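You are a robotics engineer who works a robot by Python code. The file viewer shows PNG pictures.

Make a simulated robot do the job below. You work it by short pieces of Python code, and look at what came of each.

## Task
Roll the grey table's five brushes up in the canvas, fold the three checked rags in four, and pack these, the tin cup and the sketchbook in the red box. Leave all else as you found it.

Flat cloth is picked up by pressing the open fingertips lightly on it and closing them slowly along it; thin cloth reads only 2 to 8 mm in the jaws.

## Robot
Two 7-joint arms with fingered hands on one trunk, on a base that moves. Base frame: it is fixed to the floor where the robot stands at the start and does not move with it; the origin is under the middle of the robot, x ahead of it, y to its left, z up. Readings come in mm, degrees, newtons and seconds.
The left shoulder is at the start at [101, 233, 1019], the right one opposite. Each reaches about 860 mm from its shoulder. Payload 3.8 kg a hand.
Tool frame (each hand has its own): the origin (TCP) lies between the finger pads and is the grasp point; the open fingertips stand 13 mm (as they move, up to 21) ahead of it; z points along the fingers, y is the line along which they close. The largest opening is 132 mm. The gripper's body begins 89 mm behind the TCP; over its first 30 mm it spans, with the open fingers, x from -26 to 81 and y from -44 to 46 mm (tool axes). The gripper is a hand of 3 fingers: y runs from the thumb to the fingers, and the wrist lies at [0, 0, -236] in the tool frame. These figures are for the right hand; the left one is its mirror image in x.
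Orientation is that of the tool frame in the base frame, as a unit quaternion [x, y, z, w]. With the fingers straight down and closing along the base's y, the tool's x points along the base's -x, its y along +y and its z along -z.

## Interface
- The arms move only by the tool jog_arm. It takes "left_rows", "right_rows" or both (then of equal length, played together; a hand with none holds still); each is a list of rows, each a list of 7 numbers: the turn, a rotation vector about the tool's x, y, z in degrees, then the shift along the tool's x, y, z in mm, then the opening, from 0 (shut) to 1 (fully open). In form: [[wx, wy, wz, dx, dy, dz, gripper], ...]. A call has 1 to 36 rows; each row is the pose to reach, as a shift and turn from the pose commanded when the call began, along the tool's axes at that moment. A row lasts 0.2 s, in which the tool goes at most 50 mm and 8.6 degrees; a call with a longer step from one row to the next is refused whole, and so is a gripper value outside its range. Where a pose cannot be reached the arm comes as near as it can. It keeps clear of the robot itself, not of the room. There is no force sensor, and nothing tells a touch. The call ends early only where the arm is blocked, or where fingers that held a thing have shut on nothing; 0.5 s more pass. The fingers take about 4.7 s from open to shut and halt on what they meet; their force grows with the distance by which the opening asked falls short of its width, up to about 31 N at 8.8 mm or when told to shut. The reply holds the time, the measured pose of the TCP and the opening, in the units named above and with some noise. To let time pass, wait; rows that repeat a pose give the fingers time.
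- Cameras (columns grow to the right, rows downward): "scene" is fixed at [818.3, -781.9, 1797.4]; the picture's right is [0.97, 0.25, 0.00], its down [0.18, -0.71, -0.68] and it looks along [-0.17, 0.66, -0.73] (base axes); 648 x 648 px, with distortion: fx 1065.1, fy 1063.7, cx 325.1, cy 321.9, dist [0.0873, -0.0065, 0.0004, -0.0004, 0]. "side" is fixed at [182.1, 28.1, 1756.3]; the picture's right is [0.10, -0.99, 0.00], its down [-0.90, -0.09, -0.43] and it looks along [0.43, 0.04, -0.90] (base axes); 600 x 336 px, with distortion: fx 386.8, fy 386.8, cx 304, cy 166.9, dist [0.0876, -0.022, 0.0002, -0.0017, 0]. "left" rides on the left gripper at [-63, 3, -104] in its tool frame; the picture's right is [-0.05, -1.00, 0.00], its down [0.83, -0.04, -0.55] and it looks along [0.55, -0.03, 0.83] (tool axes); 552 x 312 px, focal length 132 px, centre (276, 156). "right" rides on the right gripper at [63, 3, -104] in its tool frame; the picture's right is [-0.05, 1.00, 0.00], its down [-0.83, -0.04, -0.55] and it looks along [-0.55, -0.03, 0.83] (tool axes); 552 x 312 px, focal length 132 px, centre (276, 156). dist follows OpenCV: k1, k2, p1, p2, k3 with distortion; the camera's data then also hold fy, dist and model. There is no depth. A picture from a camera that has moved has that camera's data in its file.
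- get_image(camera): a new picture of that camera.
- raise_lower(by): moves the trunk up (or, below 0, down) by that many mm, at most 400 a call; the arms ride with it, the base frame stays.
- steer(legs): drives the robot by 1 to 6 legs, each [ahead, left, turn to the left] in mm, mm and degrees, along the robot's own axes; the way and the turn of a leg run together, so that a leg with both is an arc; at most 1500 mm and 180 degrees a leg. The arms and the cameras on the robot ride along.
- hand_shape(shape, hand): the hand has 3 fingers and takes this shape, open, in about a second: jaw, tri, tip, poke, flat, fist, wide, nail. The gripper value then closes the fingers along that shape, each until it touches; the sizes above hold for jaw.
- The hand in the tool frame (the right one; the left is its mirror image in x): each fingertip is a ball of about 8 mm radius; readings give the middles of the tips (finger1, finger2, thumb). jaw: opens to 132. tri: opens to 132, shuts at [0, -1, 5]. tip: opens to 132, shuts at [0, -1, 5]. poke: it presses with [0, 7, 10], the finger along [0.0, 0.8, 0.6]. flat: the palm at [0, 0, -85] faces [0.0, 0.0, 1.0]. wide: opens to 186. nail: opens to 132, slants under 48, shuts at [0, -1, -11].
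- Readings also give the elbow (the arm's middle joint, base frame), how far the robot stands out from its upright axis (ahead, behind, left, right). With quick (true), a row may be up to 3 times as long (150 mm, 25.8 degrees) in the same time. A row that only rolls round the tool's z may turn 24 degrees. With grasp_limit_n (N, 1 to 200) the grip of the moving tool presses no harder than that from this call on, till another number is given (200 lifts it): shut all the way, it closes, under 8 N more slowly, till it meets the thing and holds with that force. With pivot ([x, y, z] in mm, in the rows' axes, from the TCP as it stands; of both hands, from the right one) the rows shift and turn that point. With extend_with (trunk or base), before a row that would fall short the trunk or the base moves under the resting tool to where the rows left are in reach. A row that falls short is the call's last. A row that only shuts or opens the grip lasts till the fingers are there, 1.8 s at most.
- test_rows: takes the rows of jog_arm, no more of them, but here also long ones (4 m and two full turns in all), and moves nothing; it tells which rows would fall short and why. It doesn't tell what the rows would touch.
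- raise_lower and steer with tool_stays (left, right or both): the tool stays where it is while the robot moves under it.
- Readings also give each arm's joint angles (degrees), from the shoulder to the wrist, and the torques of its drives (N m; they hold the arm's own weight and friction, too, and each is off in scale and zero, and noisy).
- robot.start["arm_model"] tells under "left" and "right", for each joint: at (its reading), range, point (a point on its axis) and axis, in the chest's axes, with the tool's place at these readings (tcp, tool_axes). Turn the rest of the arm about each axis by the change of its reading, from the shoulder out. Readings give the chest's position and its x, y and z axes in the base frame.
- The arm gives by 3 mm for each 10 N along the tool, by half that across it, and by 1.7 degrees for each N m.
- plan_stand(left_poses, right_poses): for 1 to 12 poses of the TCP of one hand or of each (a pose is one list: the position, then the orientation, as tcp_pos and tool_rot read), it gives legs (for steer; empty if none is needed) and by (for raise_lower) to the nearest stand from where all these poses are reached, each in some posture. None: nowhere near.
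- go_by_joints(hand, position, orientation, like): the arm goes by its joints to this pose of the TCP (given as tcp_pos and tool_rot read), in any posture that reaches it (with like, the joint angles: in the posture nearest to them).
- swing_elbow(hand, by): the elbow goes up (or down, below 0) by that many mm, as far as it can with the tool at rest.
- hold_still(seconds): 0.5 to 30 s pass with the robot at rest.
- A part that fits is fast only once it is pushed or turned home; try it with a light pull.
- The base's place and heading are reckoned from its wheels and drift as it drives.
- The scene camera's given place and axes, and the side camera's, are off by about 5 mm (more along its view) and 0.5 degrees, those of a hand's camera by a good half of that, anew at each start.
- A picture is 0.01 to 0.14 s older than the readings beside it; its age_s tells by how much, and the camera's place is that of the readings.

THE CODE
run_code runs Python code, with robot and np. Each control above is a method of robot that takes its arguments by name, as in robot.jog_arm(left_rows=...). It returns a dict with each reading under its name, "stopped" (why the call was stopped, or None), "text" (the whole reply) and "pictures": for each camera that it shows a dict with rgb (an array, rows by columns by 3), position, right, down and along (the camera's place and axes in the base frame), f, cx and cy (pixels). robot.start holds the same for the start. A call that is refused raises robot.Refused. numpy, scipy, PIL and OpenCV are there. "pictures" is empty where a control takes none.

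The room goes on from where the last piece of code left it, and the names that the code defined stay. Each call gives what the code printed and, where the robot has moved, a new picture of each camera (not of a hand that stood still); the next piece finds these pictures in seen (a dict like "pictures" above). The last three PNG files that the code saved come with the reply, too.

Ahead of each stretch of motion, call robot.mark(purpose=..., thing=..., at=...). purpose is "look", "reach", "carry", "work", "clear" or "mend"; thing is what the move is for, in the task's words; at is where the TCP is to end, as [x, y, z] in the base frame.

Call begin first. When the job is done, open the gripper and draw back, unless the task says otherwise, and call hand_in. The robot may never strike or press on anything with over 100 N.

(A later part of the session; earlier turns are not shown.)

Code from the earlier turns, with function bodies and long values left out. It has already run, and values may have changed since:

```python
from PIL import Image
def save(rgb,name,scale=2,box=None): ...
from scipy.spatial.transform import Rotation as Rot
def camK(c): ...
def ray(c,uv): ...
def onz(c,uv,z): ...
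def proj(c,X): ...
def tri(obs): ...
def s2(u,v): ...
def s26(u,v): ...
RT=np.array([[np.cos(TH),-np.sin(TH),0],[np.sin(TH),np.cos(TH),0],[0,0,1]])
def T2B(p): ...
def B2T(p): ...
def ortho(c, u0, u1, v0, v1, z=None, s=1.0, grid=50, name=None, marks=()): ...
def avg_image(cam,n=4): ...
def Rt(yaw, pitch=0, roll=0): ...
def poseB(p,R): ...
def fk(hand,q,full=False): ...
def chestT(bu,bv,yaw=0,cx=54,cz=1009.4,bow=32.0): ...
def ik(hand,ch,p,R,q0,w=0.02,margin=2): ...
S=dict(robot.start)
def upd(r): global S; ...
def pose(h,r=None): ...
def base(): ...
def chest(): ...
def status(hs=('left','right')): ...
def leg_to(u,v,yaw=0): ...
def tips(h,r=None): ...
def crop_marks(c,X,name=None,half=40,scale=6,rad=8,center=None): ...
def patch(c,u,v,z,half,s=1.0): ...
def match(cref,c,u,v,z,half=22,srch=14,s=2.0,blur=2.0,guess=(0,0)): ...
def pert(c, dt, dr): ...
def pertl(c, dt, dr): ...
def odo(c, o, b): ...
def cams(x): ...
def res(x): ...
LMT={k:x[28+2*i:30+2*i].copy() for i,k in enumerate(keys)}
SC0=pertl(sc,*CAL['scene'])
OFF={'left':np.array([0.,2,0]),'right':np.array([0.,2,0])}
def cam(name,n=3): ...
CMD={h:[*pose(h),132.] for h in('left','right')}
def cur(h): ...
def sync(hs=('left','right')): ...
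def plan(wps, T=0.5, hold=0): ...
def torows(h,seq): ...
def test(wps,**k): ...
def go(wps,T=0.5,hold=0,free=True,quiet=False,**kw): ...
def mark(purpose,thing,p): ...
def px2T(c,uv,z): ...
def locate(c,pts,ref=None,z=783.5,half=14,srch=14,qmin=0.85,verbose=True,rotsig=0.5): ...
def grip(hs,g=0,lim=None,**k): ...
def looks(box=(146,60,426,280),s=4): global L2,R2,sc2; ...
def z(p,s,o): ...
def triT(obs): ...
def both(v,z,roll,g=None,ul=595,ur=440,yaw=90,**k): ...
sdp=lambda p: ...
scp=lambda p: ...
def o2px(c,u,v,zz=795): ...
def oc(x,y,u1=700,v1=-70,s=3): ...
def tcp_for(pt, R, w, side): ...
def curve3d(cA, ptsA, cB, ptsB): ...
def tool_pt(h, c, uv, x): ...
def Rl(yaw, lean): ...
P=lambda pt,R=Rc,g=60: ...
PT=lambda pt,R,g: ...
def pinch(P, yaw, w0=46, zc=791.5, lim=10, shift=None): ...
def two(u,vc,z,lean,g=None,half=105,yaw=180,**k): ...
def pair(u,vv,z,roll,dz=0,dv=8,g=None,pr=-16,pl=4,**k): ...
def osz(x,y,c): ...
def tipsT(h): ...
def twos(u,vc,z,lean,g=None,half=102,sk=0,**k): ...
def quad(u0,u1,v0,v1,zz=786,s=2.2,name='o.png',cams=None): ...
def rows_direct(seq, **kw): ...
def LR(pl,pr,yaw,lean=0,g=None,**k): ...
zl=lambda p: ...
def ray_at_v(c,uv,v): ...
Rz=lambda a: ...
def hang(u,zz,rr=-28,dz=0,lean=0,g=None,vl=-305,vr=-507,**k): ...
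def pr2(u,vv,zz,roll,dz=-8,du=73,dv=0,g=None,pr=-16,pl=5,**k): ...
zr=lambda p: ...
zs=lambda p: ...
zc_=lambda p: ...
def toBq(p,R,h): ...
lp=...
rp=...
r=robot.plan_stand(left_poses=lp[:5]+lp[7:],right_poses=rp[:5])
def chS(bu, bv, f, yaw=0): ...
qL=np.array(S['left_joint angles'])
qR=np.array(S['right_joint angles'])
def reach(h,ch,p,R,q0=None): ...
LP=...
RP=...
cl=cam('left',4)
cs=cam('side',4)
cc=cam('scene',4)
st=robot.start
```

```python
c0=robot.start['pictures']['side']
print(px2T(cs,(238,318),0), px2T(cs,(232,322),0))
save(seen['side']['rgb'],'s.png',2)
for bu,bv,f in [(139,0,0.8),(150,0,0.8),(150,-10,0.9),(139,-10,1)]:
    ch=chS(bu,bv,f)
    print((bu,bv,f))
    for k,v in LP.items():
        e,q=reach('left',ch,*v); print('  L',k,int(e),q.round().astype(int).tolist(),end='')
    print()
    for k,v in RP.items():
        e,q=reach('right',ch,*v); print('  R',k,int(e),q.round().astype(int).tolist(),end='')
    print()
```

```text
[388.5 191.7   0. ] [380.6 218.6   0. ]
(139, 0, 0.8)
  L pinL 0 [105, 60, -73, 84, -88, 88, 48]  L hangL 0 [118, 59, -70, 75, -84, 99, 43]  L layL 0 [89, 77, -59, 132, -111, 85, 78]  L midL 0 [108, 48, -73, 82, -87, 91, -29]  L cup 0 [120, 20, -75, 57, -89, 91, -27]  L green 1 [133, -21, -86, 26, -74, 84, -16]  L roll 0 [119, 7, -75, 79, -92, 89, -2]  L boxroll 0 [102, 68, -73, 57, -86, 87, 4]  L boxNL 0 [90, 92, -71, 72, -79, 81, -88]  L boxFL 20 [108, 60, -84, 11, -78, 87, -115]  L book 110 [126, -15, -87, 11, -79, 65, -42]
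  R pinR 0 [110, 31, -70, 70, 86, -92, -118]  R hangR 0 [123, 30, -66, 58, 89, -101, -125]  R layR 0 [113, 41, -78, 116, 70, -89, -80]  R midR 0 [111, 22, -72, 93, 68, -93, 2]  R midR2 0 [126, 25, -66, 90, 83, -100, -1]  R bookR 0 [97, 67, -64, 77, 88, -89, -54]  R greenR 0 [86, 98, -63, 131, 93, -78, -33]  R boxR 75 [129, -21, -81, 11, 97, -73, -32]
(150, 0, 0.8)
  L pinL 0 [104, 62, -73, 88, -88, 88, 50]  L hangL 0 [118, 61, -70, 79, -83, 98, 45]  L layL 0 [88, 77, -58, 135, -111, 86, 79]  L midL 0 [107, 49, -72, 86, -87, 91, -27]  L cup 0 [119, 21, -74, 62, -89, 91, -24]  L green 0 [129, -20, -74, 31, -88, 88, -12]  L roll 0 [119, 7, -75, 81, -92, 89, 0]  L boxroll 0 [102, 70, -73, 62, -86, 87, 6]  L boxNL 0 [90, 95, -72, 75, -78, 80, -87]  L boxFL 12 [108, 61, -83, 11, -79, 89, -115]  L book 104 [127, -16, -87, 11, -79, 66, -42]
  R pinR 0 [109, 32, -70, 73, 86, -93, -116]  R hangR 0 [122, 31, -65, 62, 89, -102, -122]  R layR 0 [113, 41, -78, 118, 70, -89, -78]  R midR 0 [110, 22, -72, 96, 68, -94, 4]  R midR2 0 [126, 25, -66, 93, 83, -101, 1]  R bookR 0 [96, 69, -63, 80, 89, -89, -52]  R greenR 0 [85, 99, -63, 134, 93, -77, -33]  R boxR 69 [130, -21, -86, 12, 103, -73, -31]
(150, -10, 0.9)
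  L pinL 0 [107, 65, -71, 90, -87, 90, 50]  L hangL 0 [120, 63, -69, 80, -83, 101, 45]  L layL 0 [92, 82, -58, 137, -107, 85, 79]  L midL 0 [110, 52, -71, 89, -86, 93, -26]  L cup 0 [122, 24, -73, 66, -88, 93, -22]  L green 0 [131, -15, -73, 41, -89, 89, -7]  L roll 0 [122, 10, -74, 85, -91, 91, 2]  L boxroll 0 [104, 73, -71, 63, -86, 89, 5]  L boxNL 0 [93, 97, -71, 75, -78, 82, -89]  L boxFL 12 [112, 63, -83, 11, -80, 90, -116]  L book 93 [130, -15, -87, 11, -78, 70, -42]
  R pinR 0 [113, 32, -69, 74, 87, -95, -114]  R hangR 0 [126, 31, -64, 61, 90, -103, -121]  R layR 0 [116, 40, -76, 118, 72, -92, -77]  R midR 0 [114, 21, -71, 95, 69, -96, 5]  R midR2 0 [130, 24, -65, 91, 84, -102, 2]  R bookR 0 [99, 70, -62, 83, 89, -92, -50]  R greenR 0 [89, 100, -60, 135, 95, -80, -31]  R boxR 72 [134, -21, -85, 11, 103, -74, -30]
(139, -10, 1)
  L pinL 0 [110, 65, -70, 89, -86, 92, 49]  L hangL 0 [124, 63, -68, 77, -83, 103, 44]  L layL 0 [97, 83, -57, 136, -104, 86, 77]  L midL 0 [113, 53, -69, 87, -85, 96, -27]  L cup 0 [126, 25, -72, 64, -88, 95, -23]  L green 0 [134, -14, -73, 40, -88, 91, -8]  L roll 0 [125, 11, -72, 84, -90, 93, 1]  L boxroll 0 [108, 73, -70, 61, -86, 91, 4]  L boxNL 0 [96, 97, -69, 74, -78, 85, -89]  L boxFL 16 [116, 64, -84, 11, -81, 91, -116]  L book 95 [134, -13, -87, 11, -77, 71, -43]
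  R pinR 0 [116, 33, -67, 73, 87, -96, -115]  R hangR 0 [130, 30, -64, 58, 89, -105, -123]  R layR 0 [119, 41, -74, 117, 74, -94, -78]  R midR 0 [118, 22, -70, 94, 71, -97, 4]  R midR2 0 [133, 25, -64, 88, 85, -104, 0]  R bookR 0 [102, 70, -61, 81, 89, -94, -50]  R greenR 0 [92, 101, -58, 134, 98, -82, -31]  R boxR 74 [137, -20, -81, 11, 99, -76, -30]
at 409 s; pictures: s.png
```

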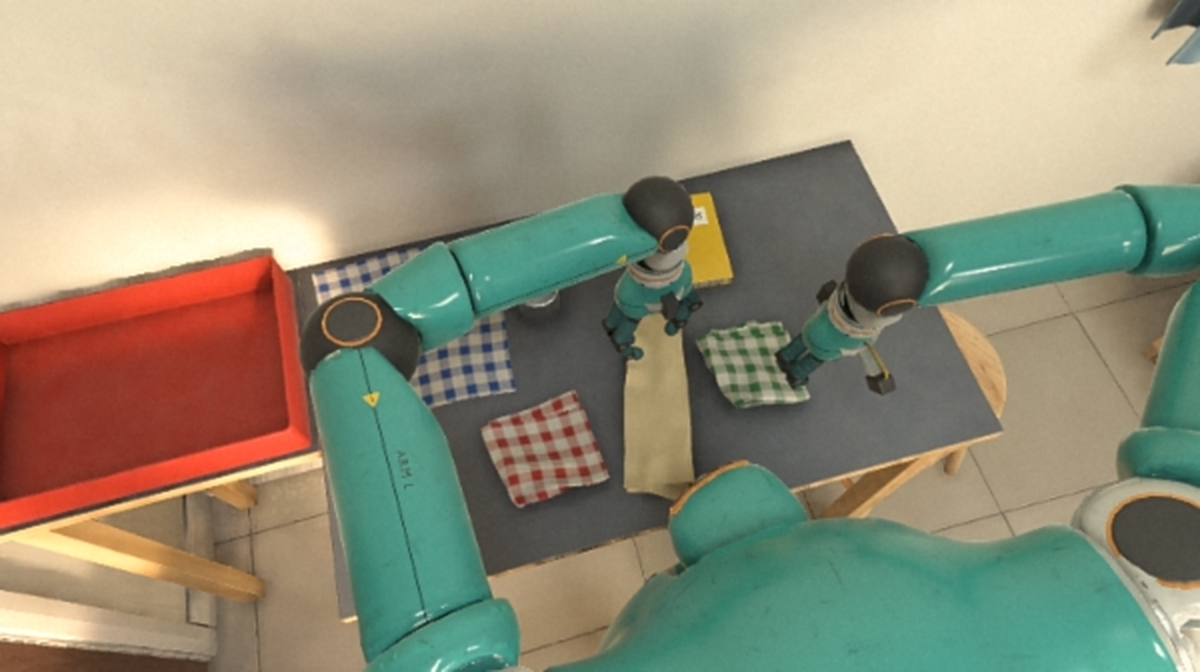

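```python
mark('reach','blue checked rag',[566,-17,900])
r=upd(robot.steer(legs=[leg_to(145,-8,0)])); sync(); status()
cl=cam('left',4); cr=cam('right',4); cs=cam('side',4); cc=cam('scene',4)
pts=[tuple(LMT[k]) for k in('b1','b2','b3','b4','bNL','bNR','bFR')]
```

```text
t 411.6 base [140.6 -11.5  -0.7] chest [ 133.7   -9.8 1176.4] bow 9.6 [-472.0, 9.0]
left [571.1 -12.5 902.6] y [-0.18, 0.98, 0.01] z [-0.07, 0.0, -1.0] w 34.4 q [93.8, 32.5, -79.7, 91.2, -87.5, 83.2, -1.9] tips [[-11.0, 26.5, 6.4], [11.9, 25.4, 5.7], [-0.1, -27.3, 3.9]]
right [ 479.  -193.7  899.5] y [-0.17, 0.98, -0.01] z [0.07, 0.0, -1.0] w 34.8 q [78.2, 67.8, -73.4, 133.9, 78.3, -81.8, -16.5] tips [[12.1, 26.4, 6.2], [-12.3, 26.0, 6.2], [0.1, -26.3, 4.9]]
at 412 s; pictures: scene, right, left, side
```

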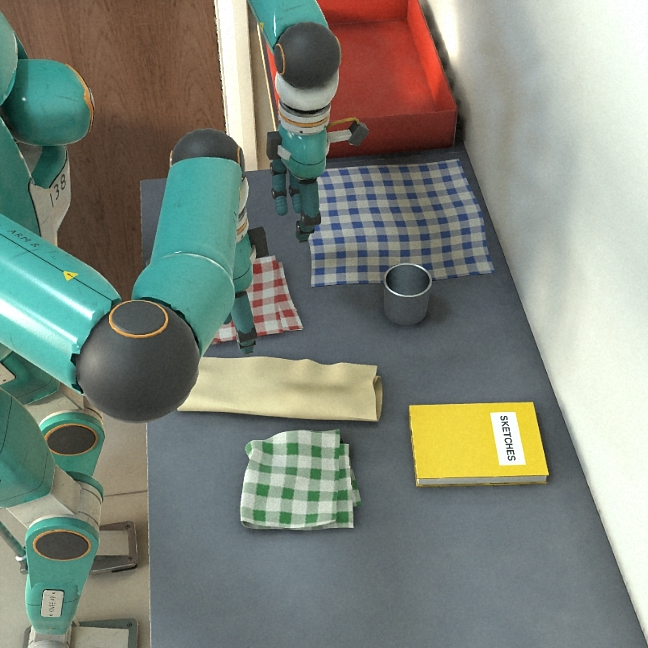

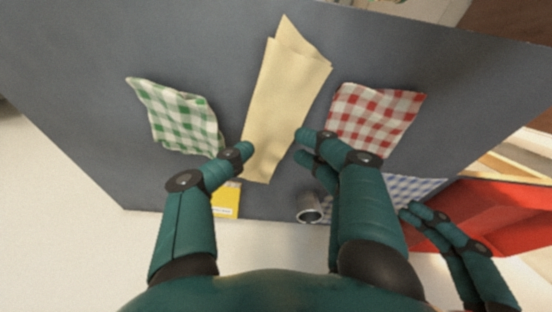

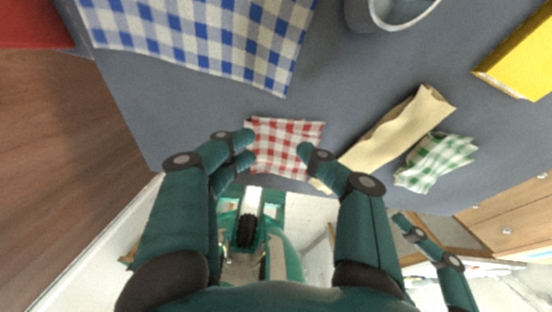

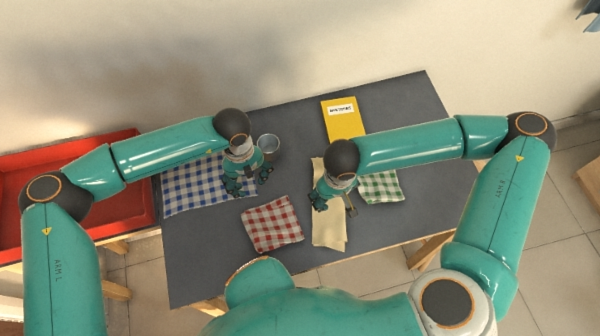

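```python
ptsB=[(u_,v_) for u_ in(600,630,660,690) for v_ in(-8,30,70,110,150,190)]
xl=locate(cl,ptsB,ref=SC0,half=12,srch=10,qmin=0.85,verbose=False)
a=ortho(cl,400,760,-130,240,z=784,s=2,grid=20); b=ortho(SC0,400,760,-130,240,z=784,s=2,grid=20)
Image.fromarray(np.hstack([a,b])).save('o.png')
a=ortho(cr,370,660,-420,60,z=790,s=1.5,grid=20); b=ortho(cc,370,660,-420,60,z=790,s=1.5,grid=20)
Image.fromarray(np.hstack([a,b])).save('o2.png')
```

```text
camera true - assumed (table frame): [-4.5  0.8 -5.1] rot [-0.13, -0.04, -0.47] n 12 rms 0.34
at 412 s; pictures: o.png, o2.png
```

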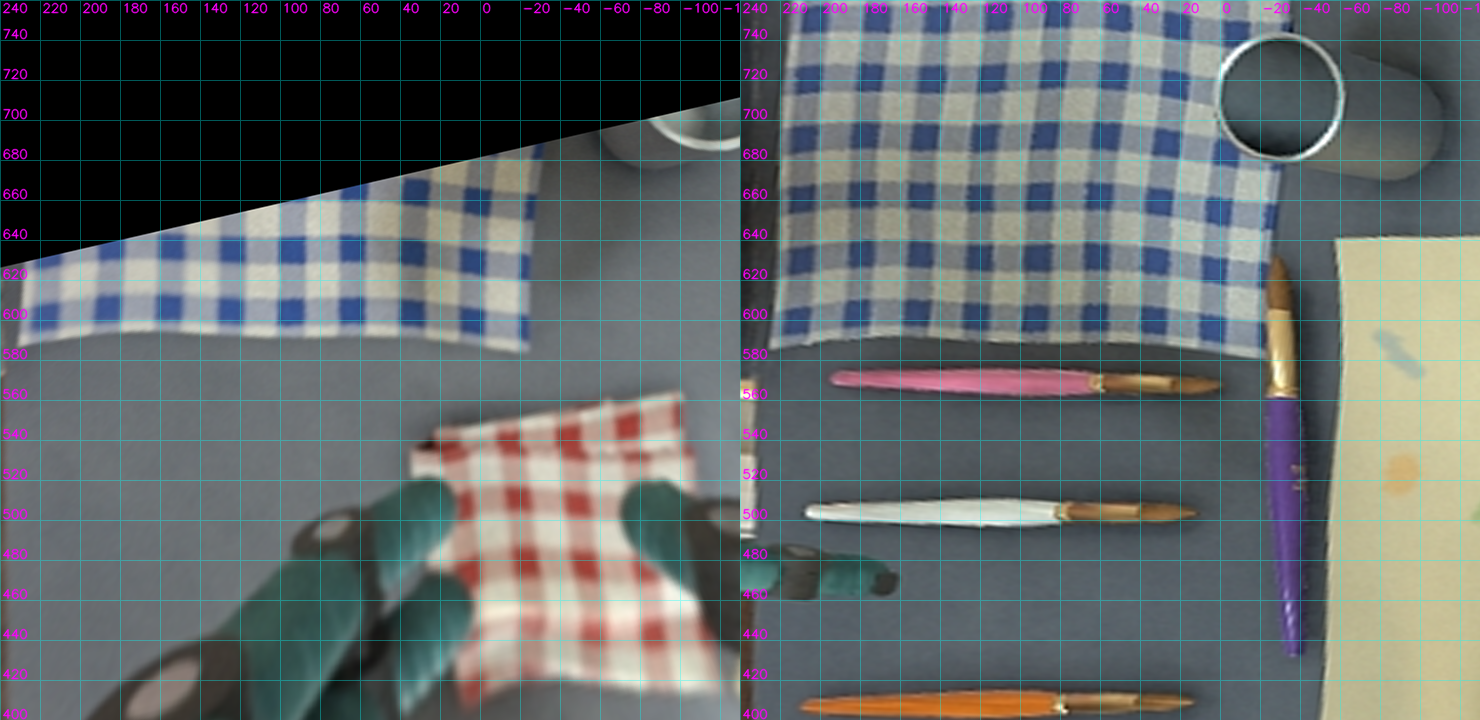

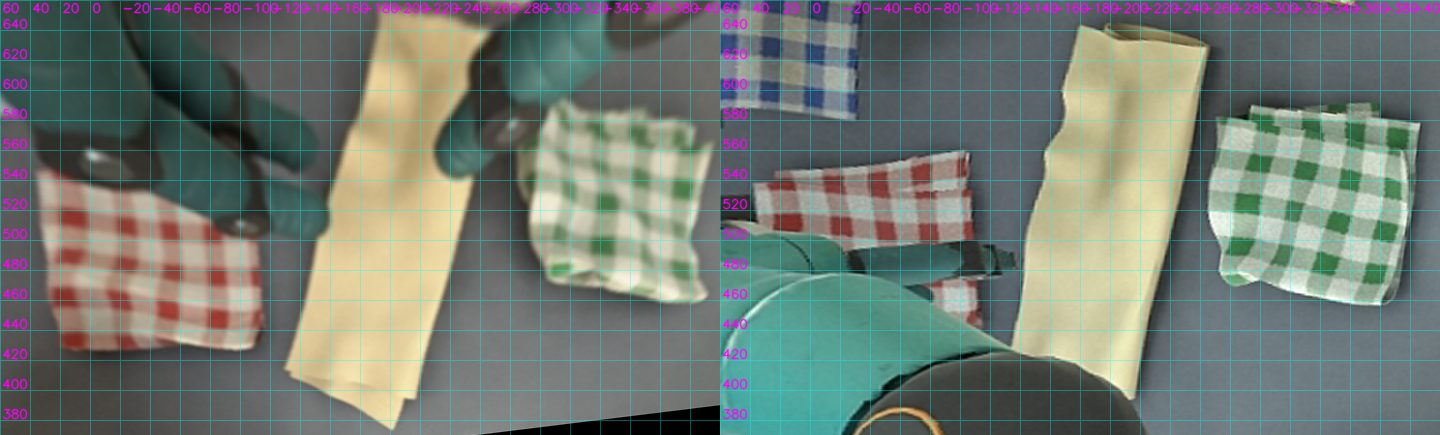

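```python
OFF['left']=OFF['left']+np.array([2.,-1,0])
sync()
w=[{'left':([660,130,893],Rt(148,1),44),'right':([595,-30,890],Rt(150,-1),44),'v':200},{'left':([708,196,850],Rl(176,-1.5),46),'right':([695,-6,855],Rl(176,-1.5),46),'v':160},{'left':([711,199,822],Rl(178,-1.5),46),'right':([706,-7,822],Rl(178,-1.5),46),'v':100}]
r=test(w)
if 'every row' in r['text']:
    mark('reach','blue checked rag',[711,199,822])
    go(w,T=0.4)
    cr=cam('right',3); cl=cam('left',3)
    a=ortho(cl,570,850,90,250,z=785,s=3,grid=20,marks=tipsT('left')); b=ortho(cr,570,850,-70,90,z=785,s=3,grid=20,marks=tipsT('right'))
    Image.fromarray(np.hstack([a,b])).save('o.png')
```

```text
14 rows: every row is in reach
left fingertips at the last pose, as now bent (base frame): [[560.0, 458.0, 820.0], [568.0, 435.0, 820.0], [614.0, 465.0, 820.0]]
right fingertips at the last pose, as now bent (base frame): [[637.0, 241.0, 817.0], [628.0, 263.0, 817.0], [682.0, 270.0, 818.0]]
t=414.6 rows=13 left at [711.2 199.8 821.9] err [ 0.2  0.8 -0.1] [ 0.2  0.  -0.3] w 42.6 tips [[-12.0, 30.3, 6.5], [12.5, 30.8, 5.1], [-0.2, -31.4, 3.6]] q [82.9, 43.7, -80.9, 62.6, -89.2, 76.0, 34.0]
t=414.6 rows=13 right at [705.3  -6.2 822.7] err [-0.7  0.8  0.7] [-0.1 -0.  -0. ] w 42.9 tips [[11.2, 29.9, 5.5], [-12.0, 29.9, 6.2], [0.1, -31.3, 3.6]] q [89.0, 11.1, -76.3, 38.9, 85.0, -80.1, -133.2]
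at 415 s; pictures: scene, right, left, side, o.png
```

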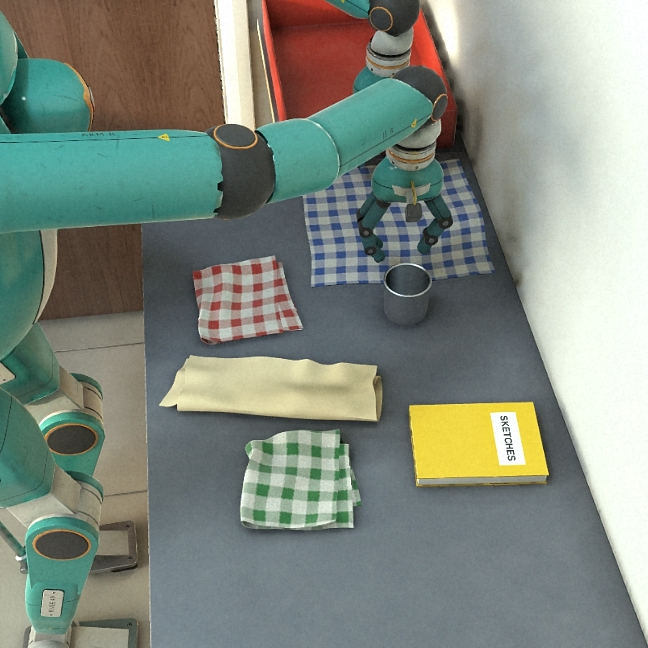

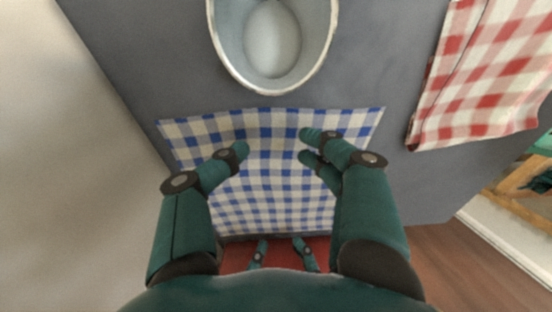

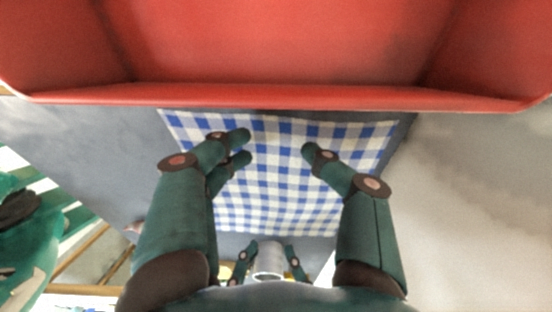

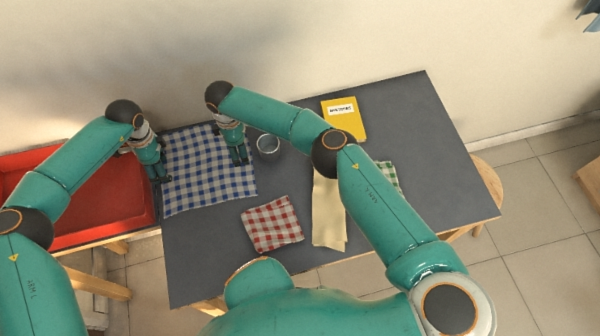

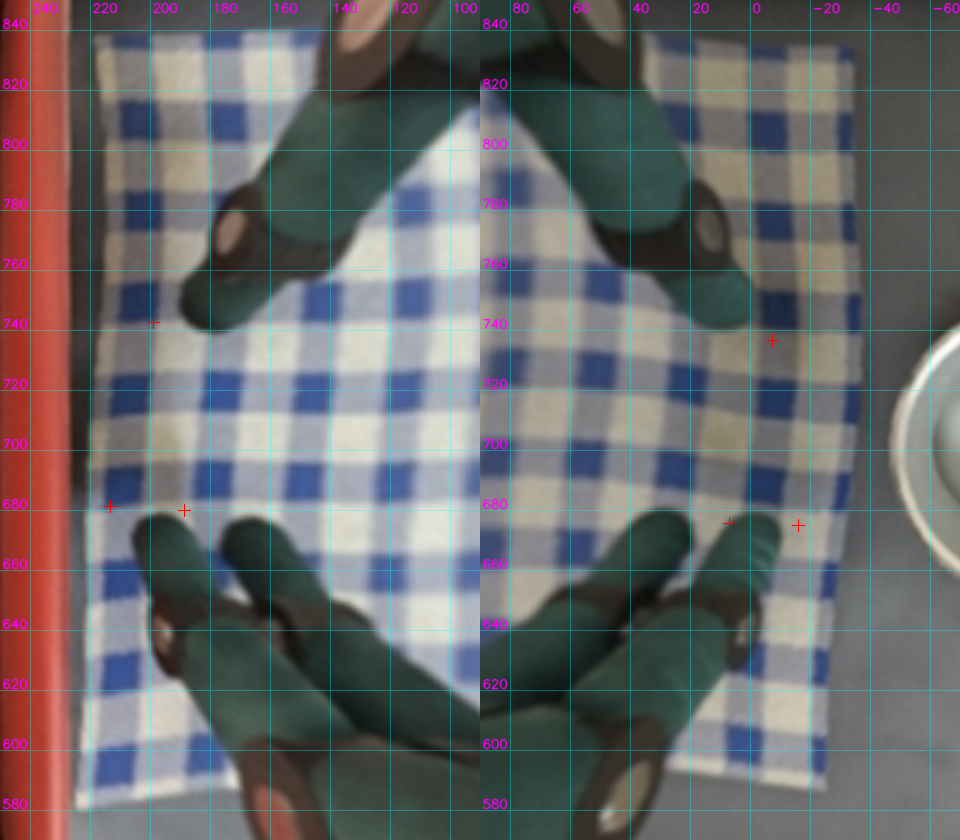

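```python
def pinch2(Pt,yaw,w0=46,z0=792.5,press=3.3,lim=10,zpre=800,wend=16):
    yw=lambda h: yaw[h] if isinstance(yaw,dict) else yaw
    go([{**{h:([*p,zpre],Rl(yw(h),-1.5),w0) for h,p in Pt.items()},'v':100},{**{h:([*p,z0],Rl(yw(h),-1.5),w0) for h,p in Pt.items()},'t':0.3}],T=0.2,free=False)
    zc={}
    for h in Pt:
        e=pose(h)[0][2]-CMD[h][0][2]
        zc[h]=z0+e-press if e>0.9 else z0-3.5
    print('zc',zc)
    go([{**{h:([*p,zc[h]],Rl(yw(h),-1.8),w0-3) for h,p in Pt.items()},'t':0.15},{**{h:([*p,zc[h]],Rl(yw(h),-3.5),wend) for h,p in Pt.items()},'gv':22}],T=0.0,free=False)
    grip(list(Pt),0,lim); return zc
mark('reach','blue checked rag',[710,199,792])
zc=pinch2({'left':(710,198),'right':(710,-13)},178)
cr=cam('right',3); cl=cam('left',3); cs=cam('side',3); cc=cam('scene',3)
a=ortho(cl,570,850,90,250,z=785,s=3,grid=20); b=ortho(cr,570,850,-70,90,z=785,s=3,grid=20)
Image.fromarray(np.hstack([a,b])).save('o.png')
```

```text
t=415.8 rows=4 left at [710.7 198.4 797.1] err [0.7 0.4 4.6] [ 0.1 -0.3 -0.2] w 45.4 tips [[-11.8, 30.5, 5.0], [12.8, 30.5, 4.9], [-0.2, -31.4, 3.6]] q [80.9, 41.7, -81.4, 60.4, -90.4, 73.5, 33.4]
t=415.8 rows=4 right at [709.4 -12.7 794.1] err [-0.6  0.3  1.6] [-0.1 -0.2 -0.2] w 43.3 tips [[11.2, 29.9, 5.5], [-12.0, 29.9, 6.2], [0.1, -31.3, 3.6]] q [86.9, 7.6, -76.2, 31.1, 84.1, -77.6, -137.9]
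zc {'left': np.float64(793.8000000000001), 'right': np.float64(790.8000000000001)}
t=417.7 rows=7 left at [709.4 198.5 795.3] err [-0.6  0.5  1.5] [ 0.   0.  -0.1] w 13.5 tips [[-11.7, 10.7, 3.4], [12.7, 9.2, 3.2], [0.1, -11.1, 0.5]] q [81.1, 40.2, -81.2, 56.9, -88.7, 75.5, 31.2]
t=417.7 rows=7 right at [709.4 -11.9 792.5] err [-0.6  1.1  1.7] [ 0.2 -0.3 -0.1] w 13.5 tips [[11.8, 9.6, 2.8], [-12.2, 10.6, 2.9], [0.0, -10.1, 0.5]] q [87.5, 4.4, -75.1, 23.6, 85.4, -78.5, -142.6]
t=418.3 rows=1 left at [709.3 198.2 795.4] err [-0.7  0.2  1.6] [ 0.   0.  -0.1] w 10.1 tips [[-12.1, 9.6, 3.1], [12.3, 9.1, 4.7], [-0.6, -7.6, 0.9]] q [81.1, 40.2, -81.2, 56.9, -88.7, 75.5, 31.2]
t=418.3 rows=1 right at [709.3 -11.9 792.7] err [-0.7  1.1  1.9] [ 0.3 -0.4 -0.1] w 10.6 tips [[10.8, 8.4, 3.0], [-12.0, 8.4, 2.7], [0.4, -7.7, 1.2]] q [87.6, 4.4, -75.1, 23.6, 85.4, -78.6, -142.6]
at 418 s; pictures: scene, right, left, side, o.png
```

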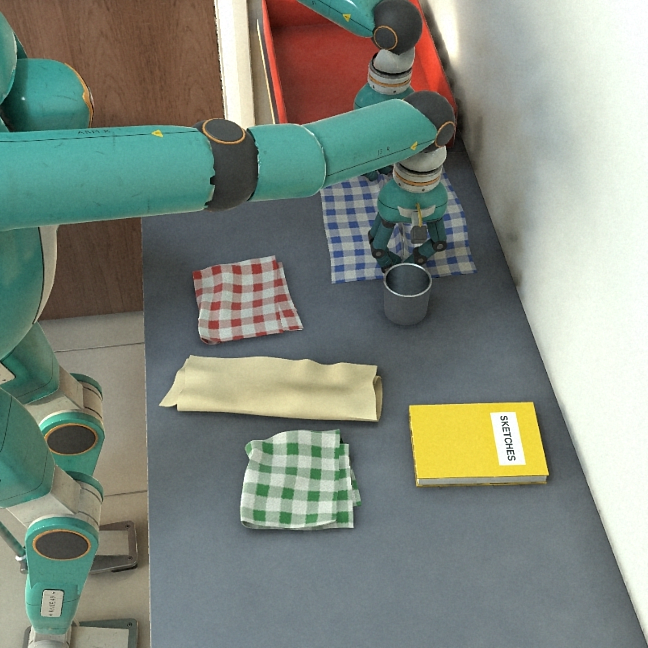

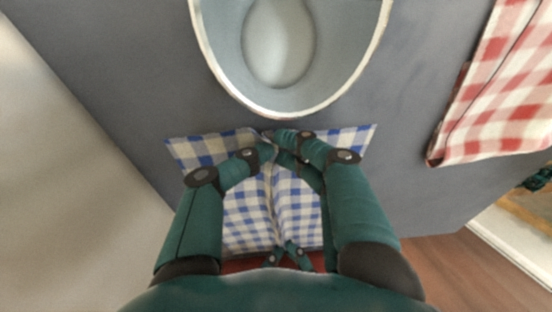

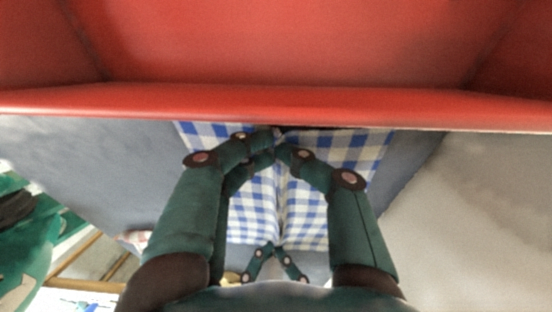

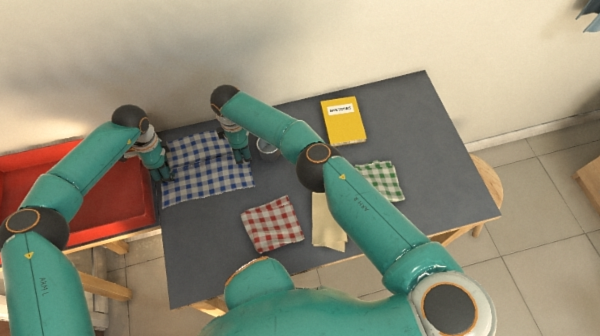

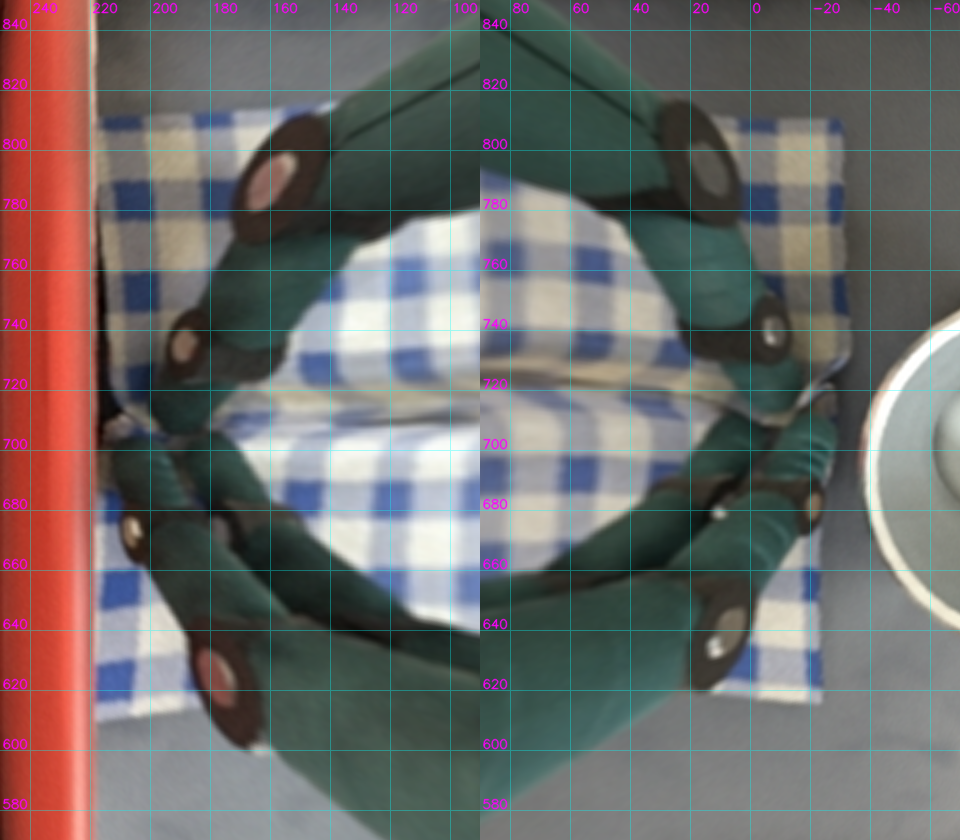

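```python
OFF['left']=OFF['left']+np.array([0,0,2.3])
vc=96; hh=104
w=[twos(712,94,850,0,half=hh,v=130),twos(745,vc,922,5,half=hh,v=130)]
wl=[twos(752,vc,904,7,half=hh,v=60),twos(718,vc,886,10,half=hh,v=85),twos(688,vc,867,13,half=hh,v=85),twos(636,vc,823,17,half=hh,v=90),twos(608,vc,803,19,half=hh,v=70)]
r=test(w+wl)
if 'every row' in r['text']:
    mark('work','blue checked rag',[745,200,922])
    go(w,T=0.4)
    cs=cam('side',1); cc=cam('scene',1); cr=cam('right',1); cl=cam('left',1)
    save(cr['rgb'],'r.png',6,(215,75,345,255)); save(cl['rgb'],'l.png',6,(215,75,345,255)); save(cc['rgb'],'sc.png',6,(370,130,490,290))
```

```text
20 rows: every row is in reach
left fingertips at the last pose, as now bent (base frame): [[481.0, 426.0, 802.0], [491.0, 404.0, 802.0], [500.0, 421.0, 810.0]]
right fingertips at the last pose, as now bent (base frame): [[566.0, 210.0, 798.0], [556.0, 232.0, 797.0], [574.0, 226.0, 805.0]]
t=420.5 rows=8 left at [745.5 200.8 922.6] err [0.5 0.8 0.6] [ 0.1 -0.1 -0. ] w 5.3 tips [[-12.0, 6.8, 2.9], [11.2, 7.6, 3.8], [0.2, -6.1, 0.5]] q [90.9, 48.1, -77.9, 65.7, -89.2, 80.1, 37.2]
t=420.5 rows=8 right at [744.8  -7.6 922.2] err [-0.2  0.4  0.2] [-0.2 -0.1  0.1] w 6.5 tips [[12.0, 7.2, 3.1], [-11.3, 6.5, 2.0], [0.0, -7.6, 2.0]] q [97.7, 15.0, -74.9, 41.0, 85.8, -83.2, -134.9]
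at 421 s; pictures: scene, right, left, side, r.png, l.png, sc.png
```

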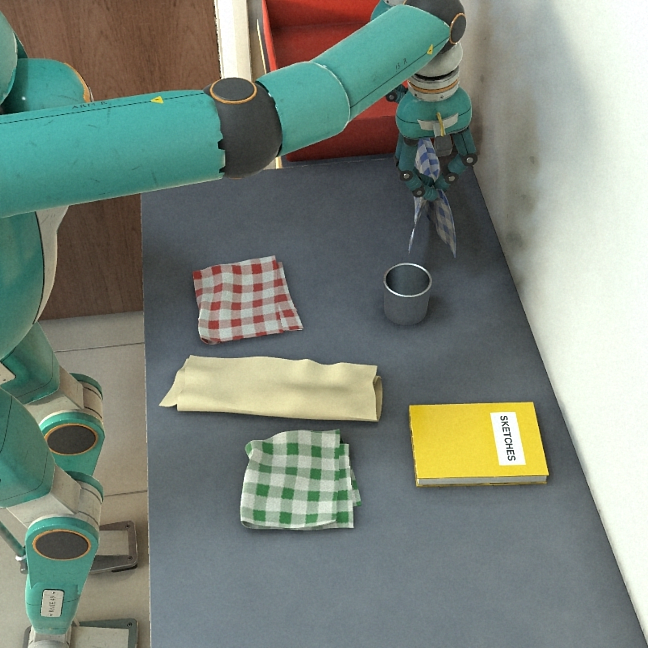

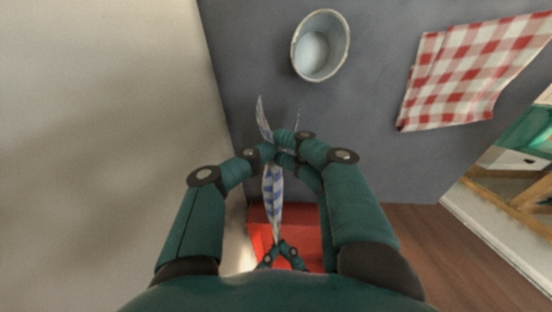

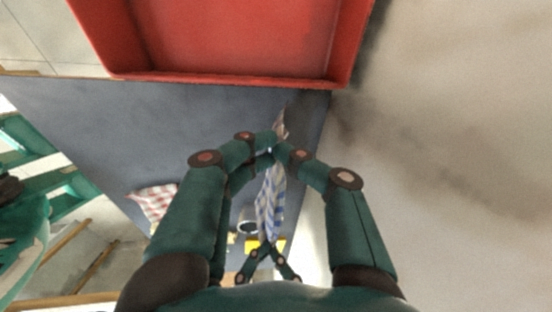

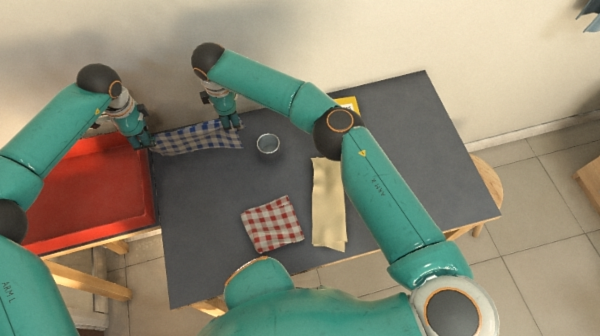

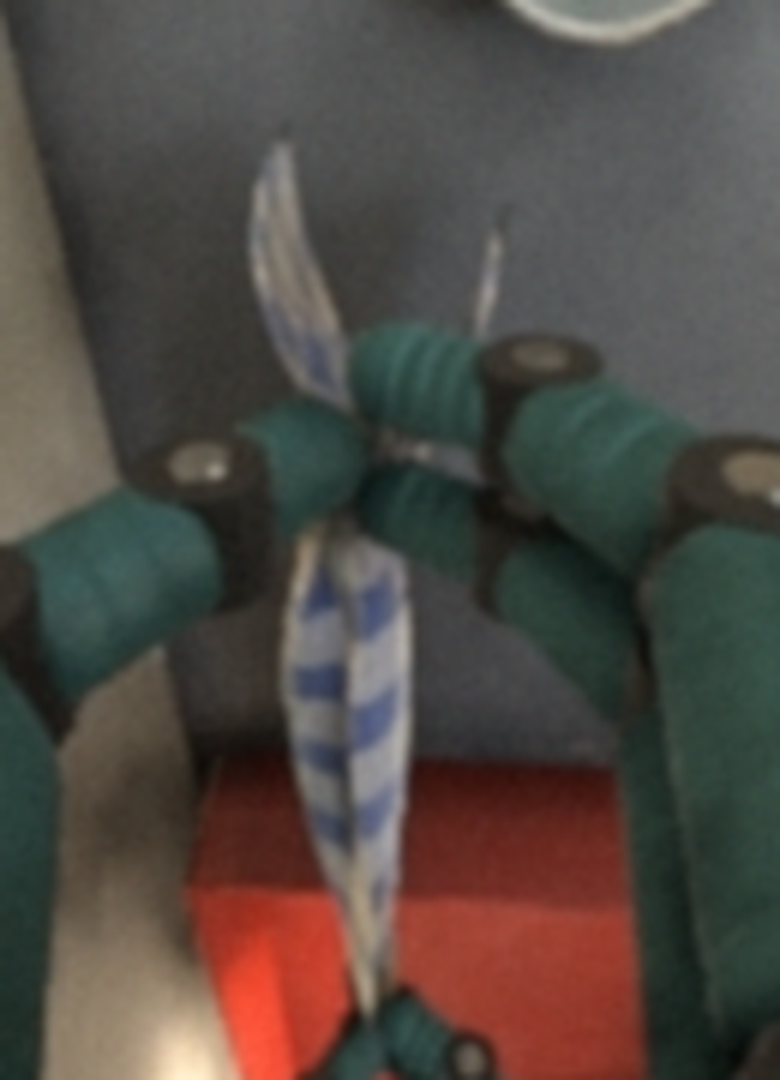

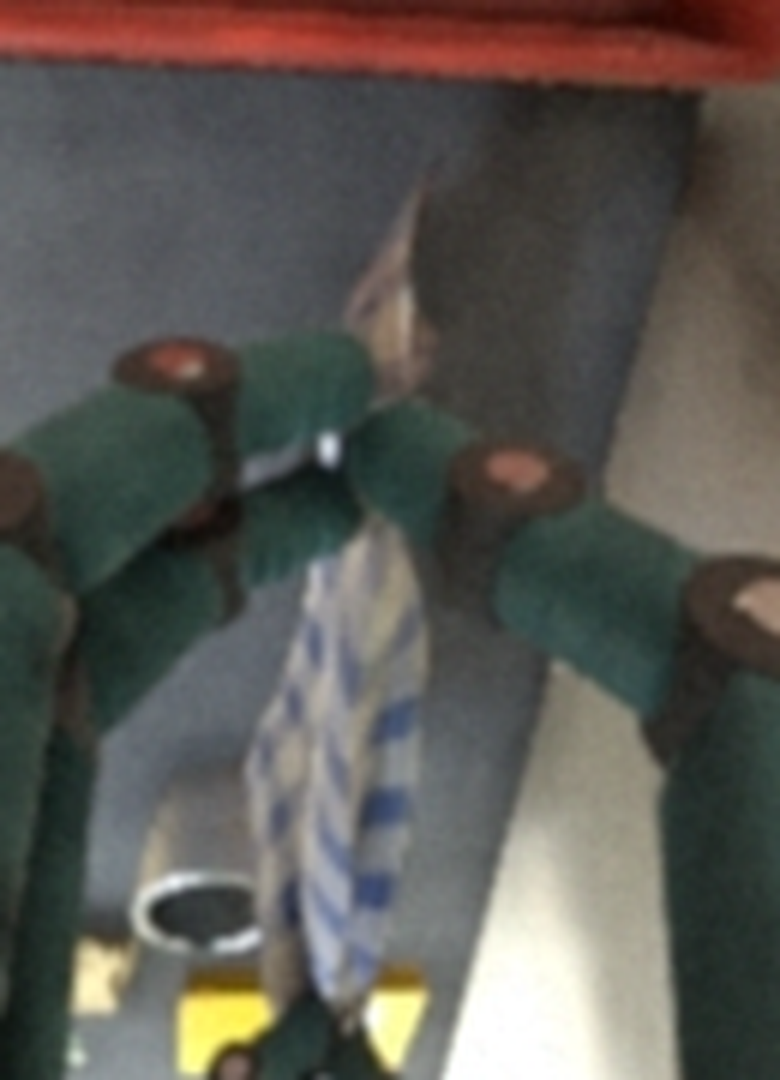

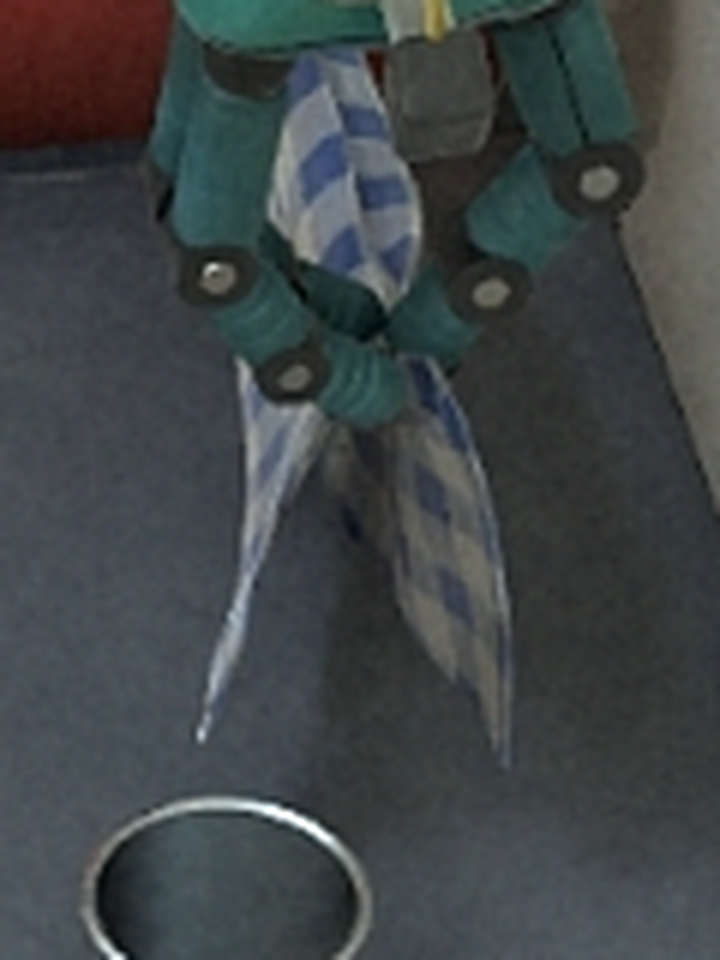

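```python
status()
cs=cam('scene',3); cc=cam('side',3); cl=cam('left',3); cr=cam('right',3)
save(cs['rgb'],'a.png',2)
save(cl['rgb'],'b.png',2)
save(cr['rgb'],'c.png',2)
print(wl)
```

```text
t 420.5 base [140.6 -11.2  -0.7] chest [ 133.2   -8.4 1176.4] bow 9.5 [-472.0, 9.0]
left [751.3 203.3 927.9] y [-1.0, 0.0, -0.09] z [0.09, 0.0, -1.0] w 5.3 q [90.9, 48.1, -77.9, 65.7, -89.2, 80.1, 37.2] tips [[-12.0, 6.8, 2.9], [11.2, 7.6, 3.8], [0.2, -6.1, 0.5]]
right [745.8  -5.6 922.2] y [-1.0, -0.0, -0.09] z [0.09, -0.0, -1.0] w 6.5 q [97.7, 15.0, -74.9, 41.0, 85.8, -83.2, -134.9] tips [[12.0, 7.2, 3.1], [-11.3, 6.5, 2.0], [0.0, -7.6, 2.0]]
[{'left': ([752, 200, 904], array([[-0. , -1. ,  0.1],
       [-1. ,  0. , -0. ],
       [ 0. , -0.1, -1. ]]), None), 'right': ([752, -8, 904], array([[-0. , -1. ,  0.1],
       [-1. ,  0. , -0. ],
       [ 0. , -0.1, -1. ]]), None), 'v': 60}, {'left': ([718, 200, 886], array([[-0. , -1. ,  0.2],
       [-1. ,  0. , -0. ],
       [ 0. , -0.2, -1. ]]), None), 'right': ([718, -8, 886], array([[-0. , -1. ,  0.2],
       [-1. ,  0. , -0. ],
       [ 0. , -0.2, -1. ]]), None), 'v': 85}, {'left': ([688, 200, 867], array([[-0. , -1. ,  0.2],
       [-1. ,  0. , -0. ],
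       [ 0. , -0.2, -1. ]]), None), 'right': ([688, -8, 867], array([[-0. , -1. ,  0.2],
       [-1. ,  0. , -0. ],
       [ 0. , -0.2, -1. ]]), None), 'v': 85}, {'left': ([636, 200, 823], array([[-0. , -1. ,  0.3],
       [-1. ,  0. , -0. ],
       [-0. , -0.3, -1. ]]), None), 'right': ([636, -8, 823], array([[-0. , -1. ,  0.3],
       [-1. ,  0. , -0. ],
       [-0. , -0.3, -1. ]]), None), 'v': 90}, {'left': ([608, 200, 803], array([[-0. , -0.9,  0.3],
       [-1. ,  0. , -0. ],
       [ 0. , -0.3, -0.9]]), None), 'right': ([608, -8, 803], array([[-0. , -0.9,  0.3],
       [-1. ,  0. , -0. ],
       [ 0. , -0.3, -0.9]]), None), 'v': 70}]
at 421 s; pictures: a.png, b.png, c.png
```

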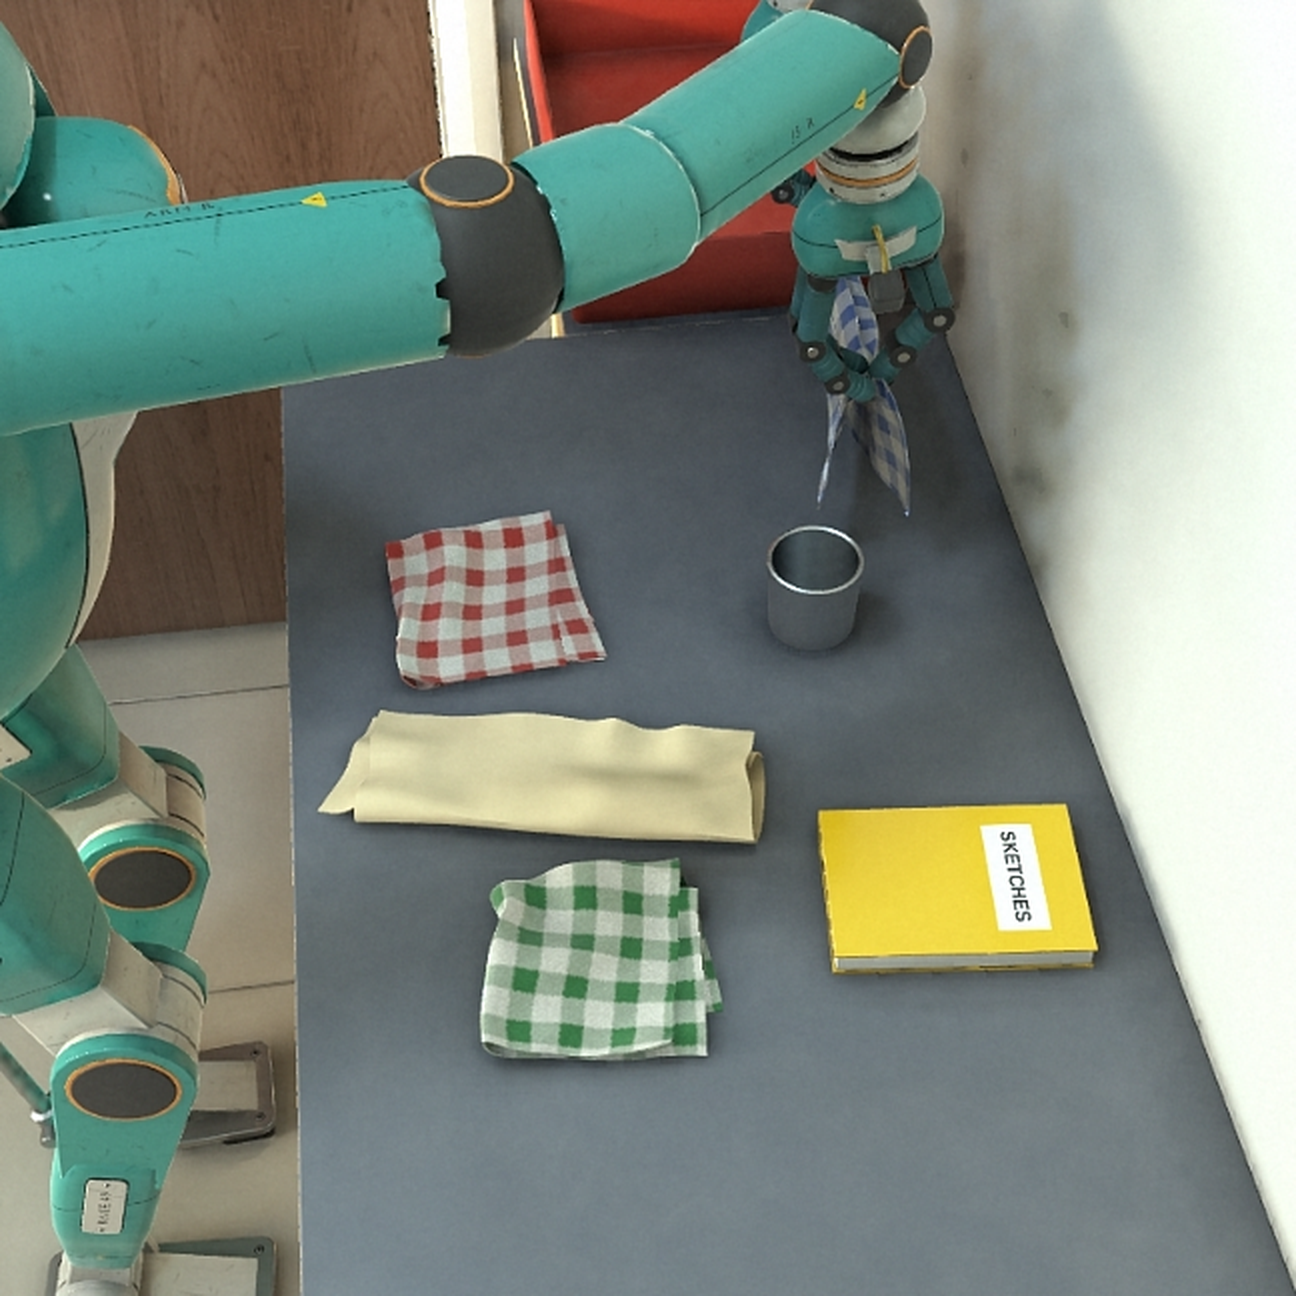

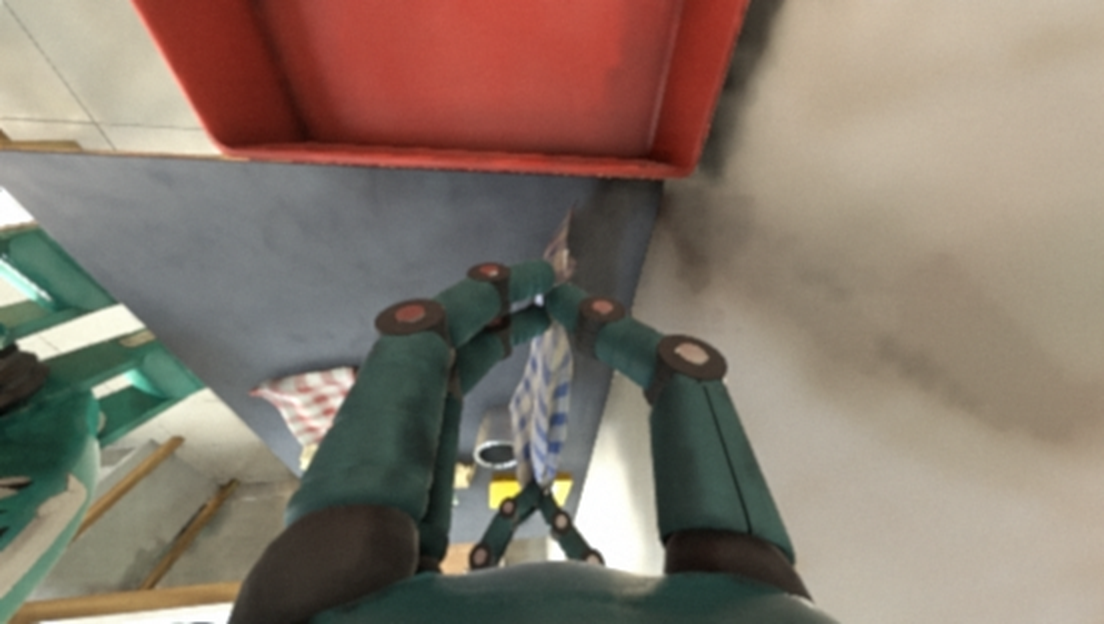

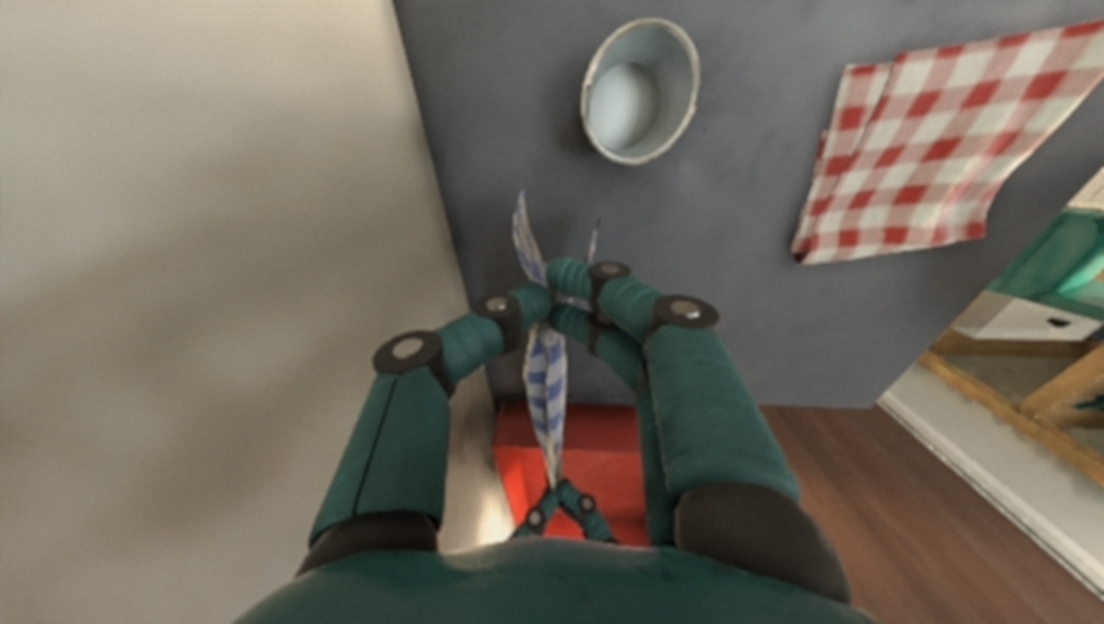

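```python
print(triT([(cs,(820/2,502/2)),(cr,(598/2,219/2))]))
print(triT([(cs,(909/2,516/2)),(cr,(522/2,191/2))]))
```

```text
(array([717.2, -17.2, 823.4]), [2.1, 2.1])
(array([772.2, -39.2, 824.8]), [1.5, 1.5])
at 421 s; pictures: none, as the robot has not moved
```

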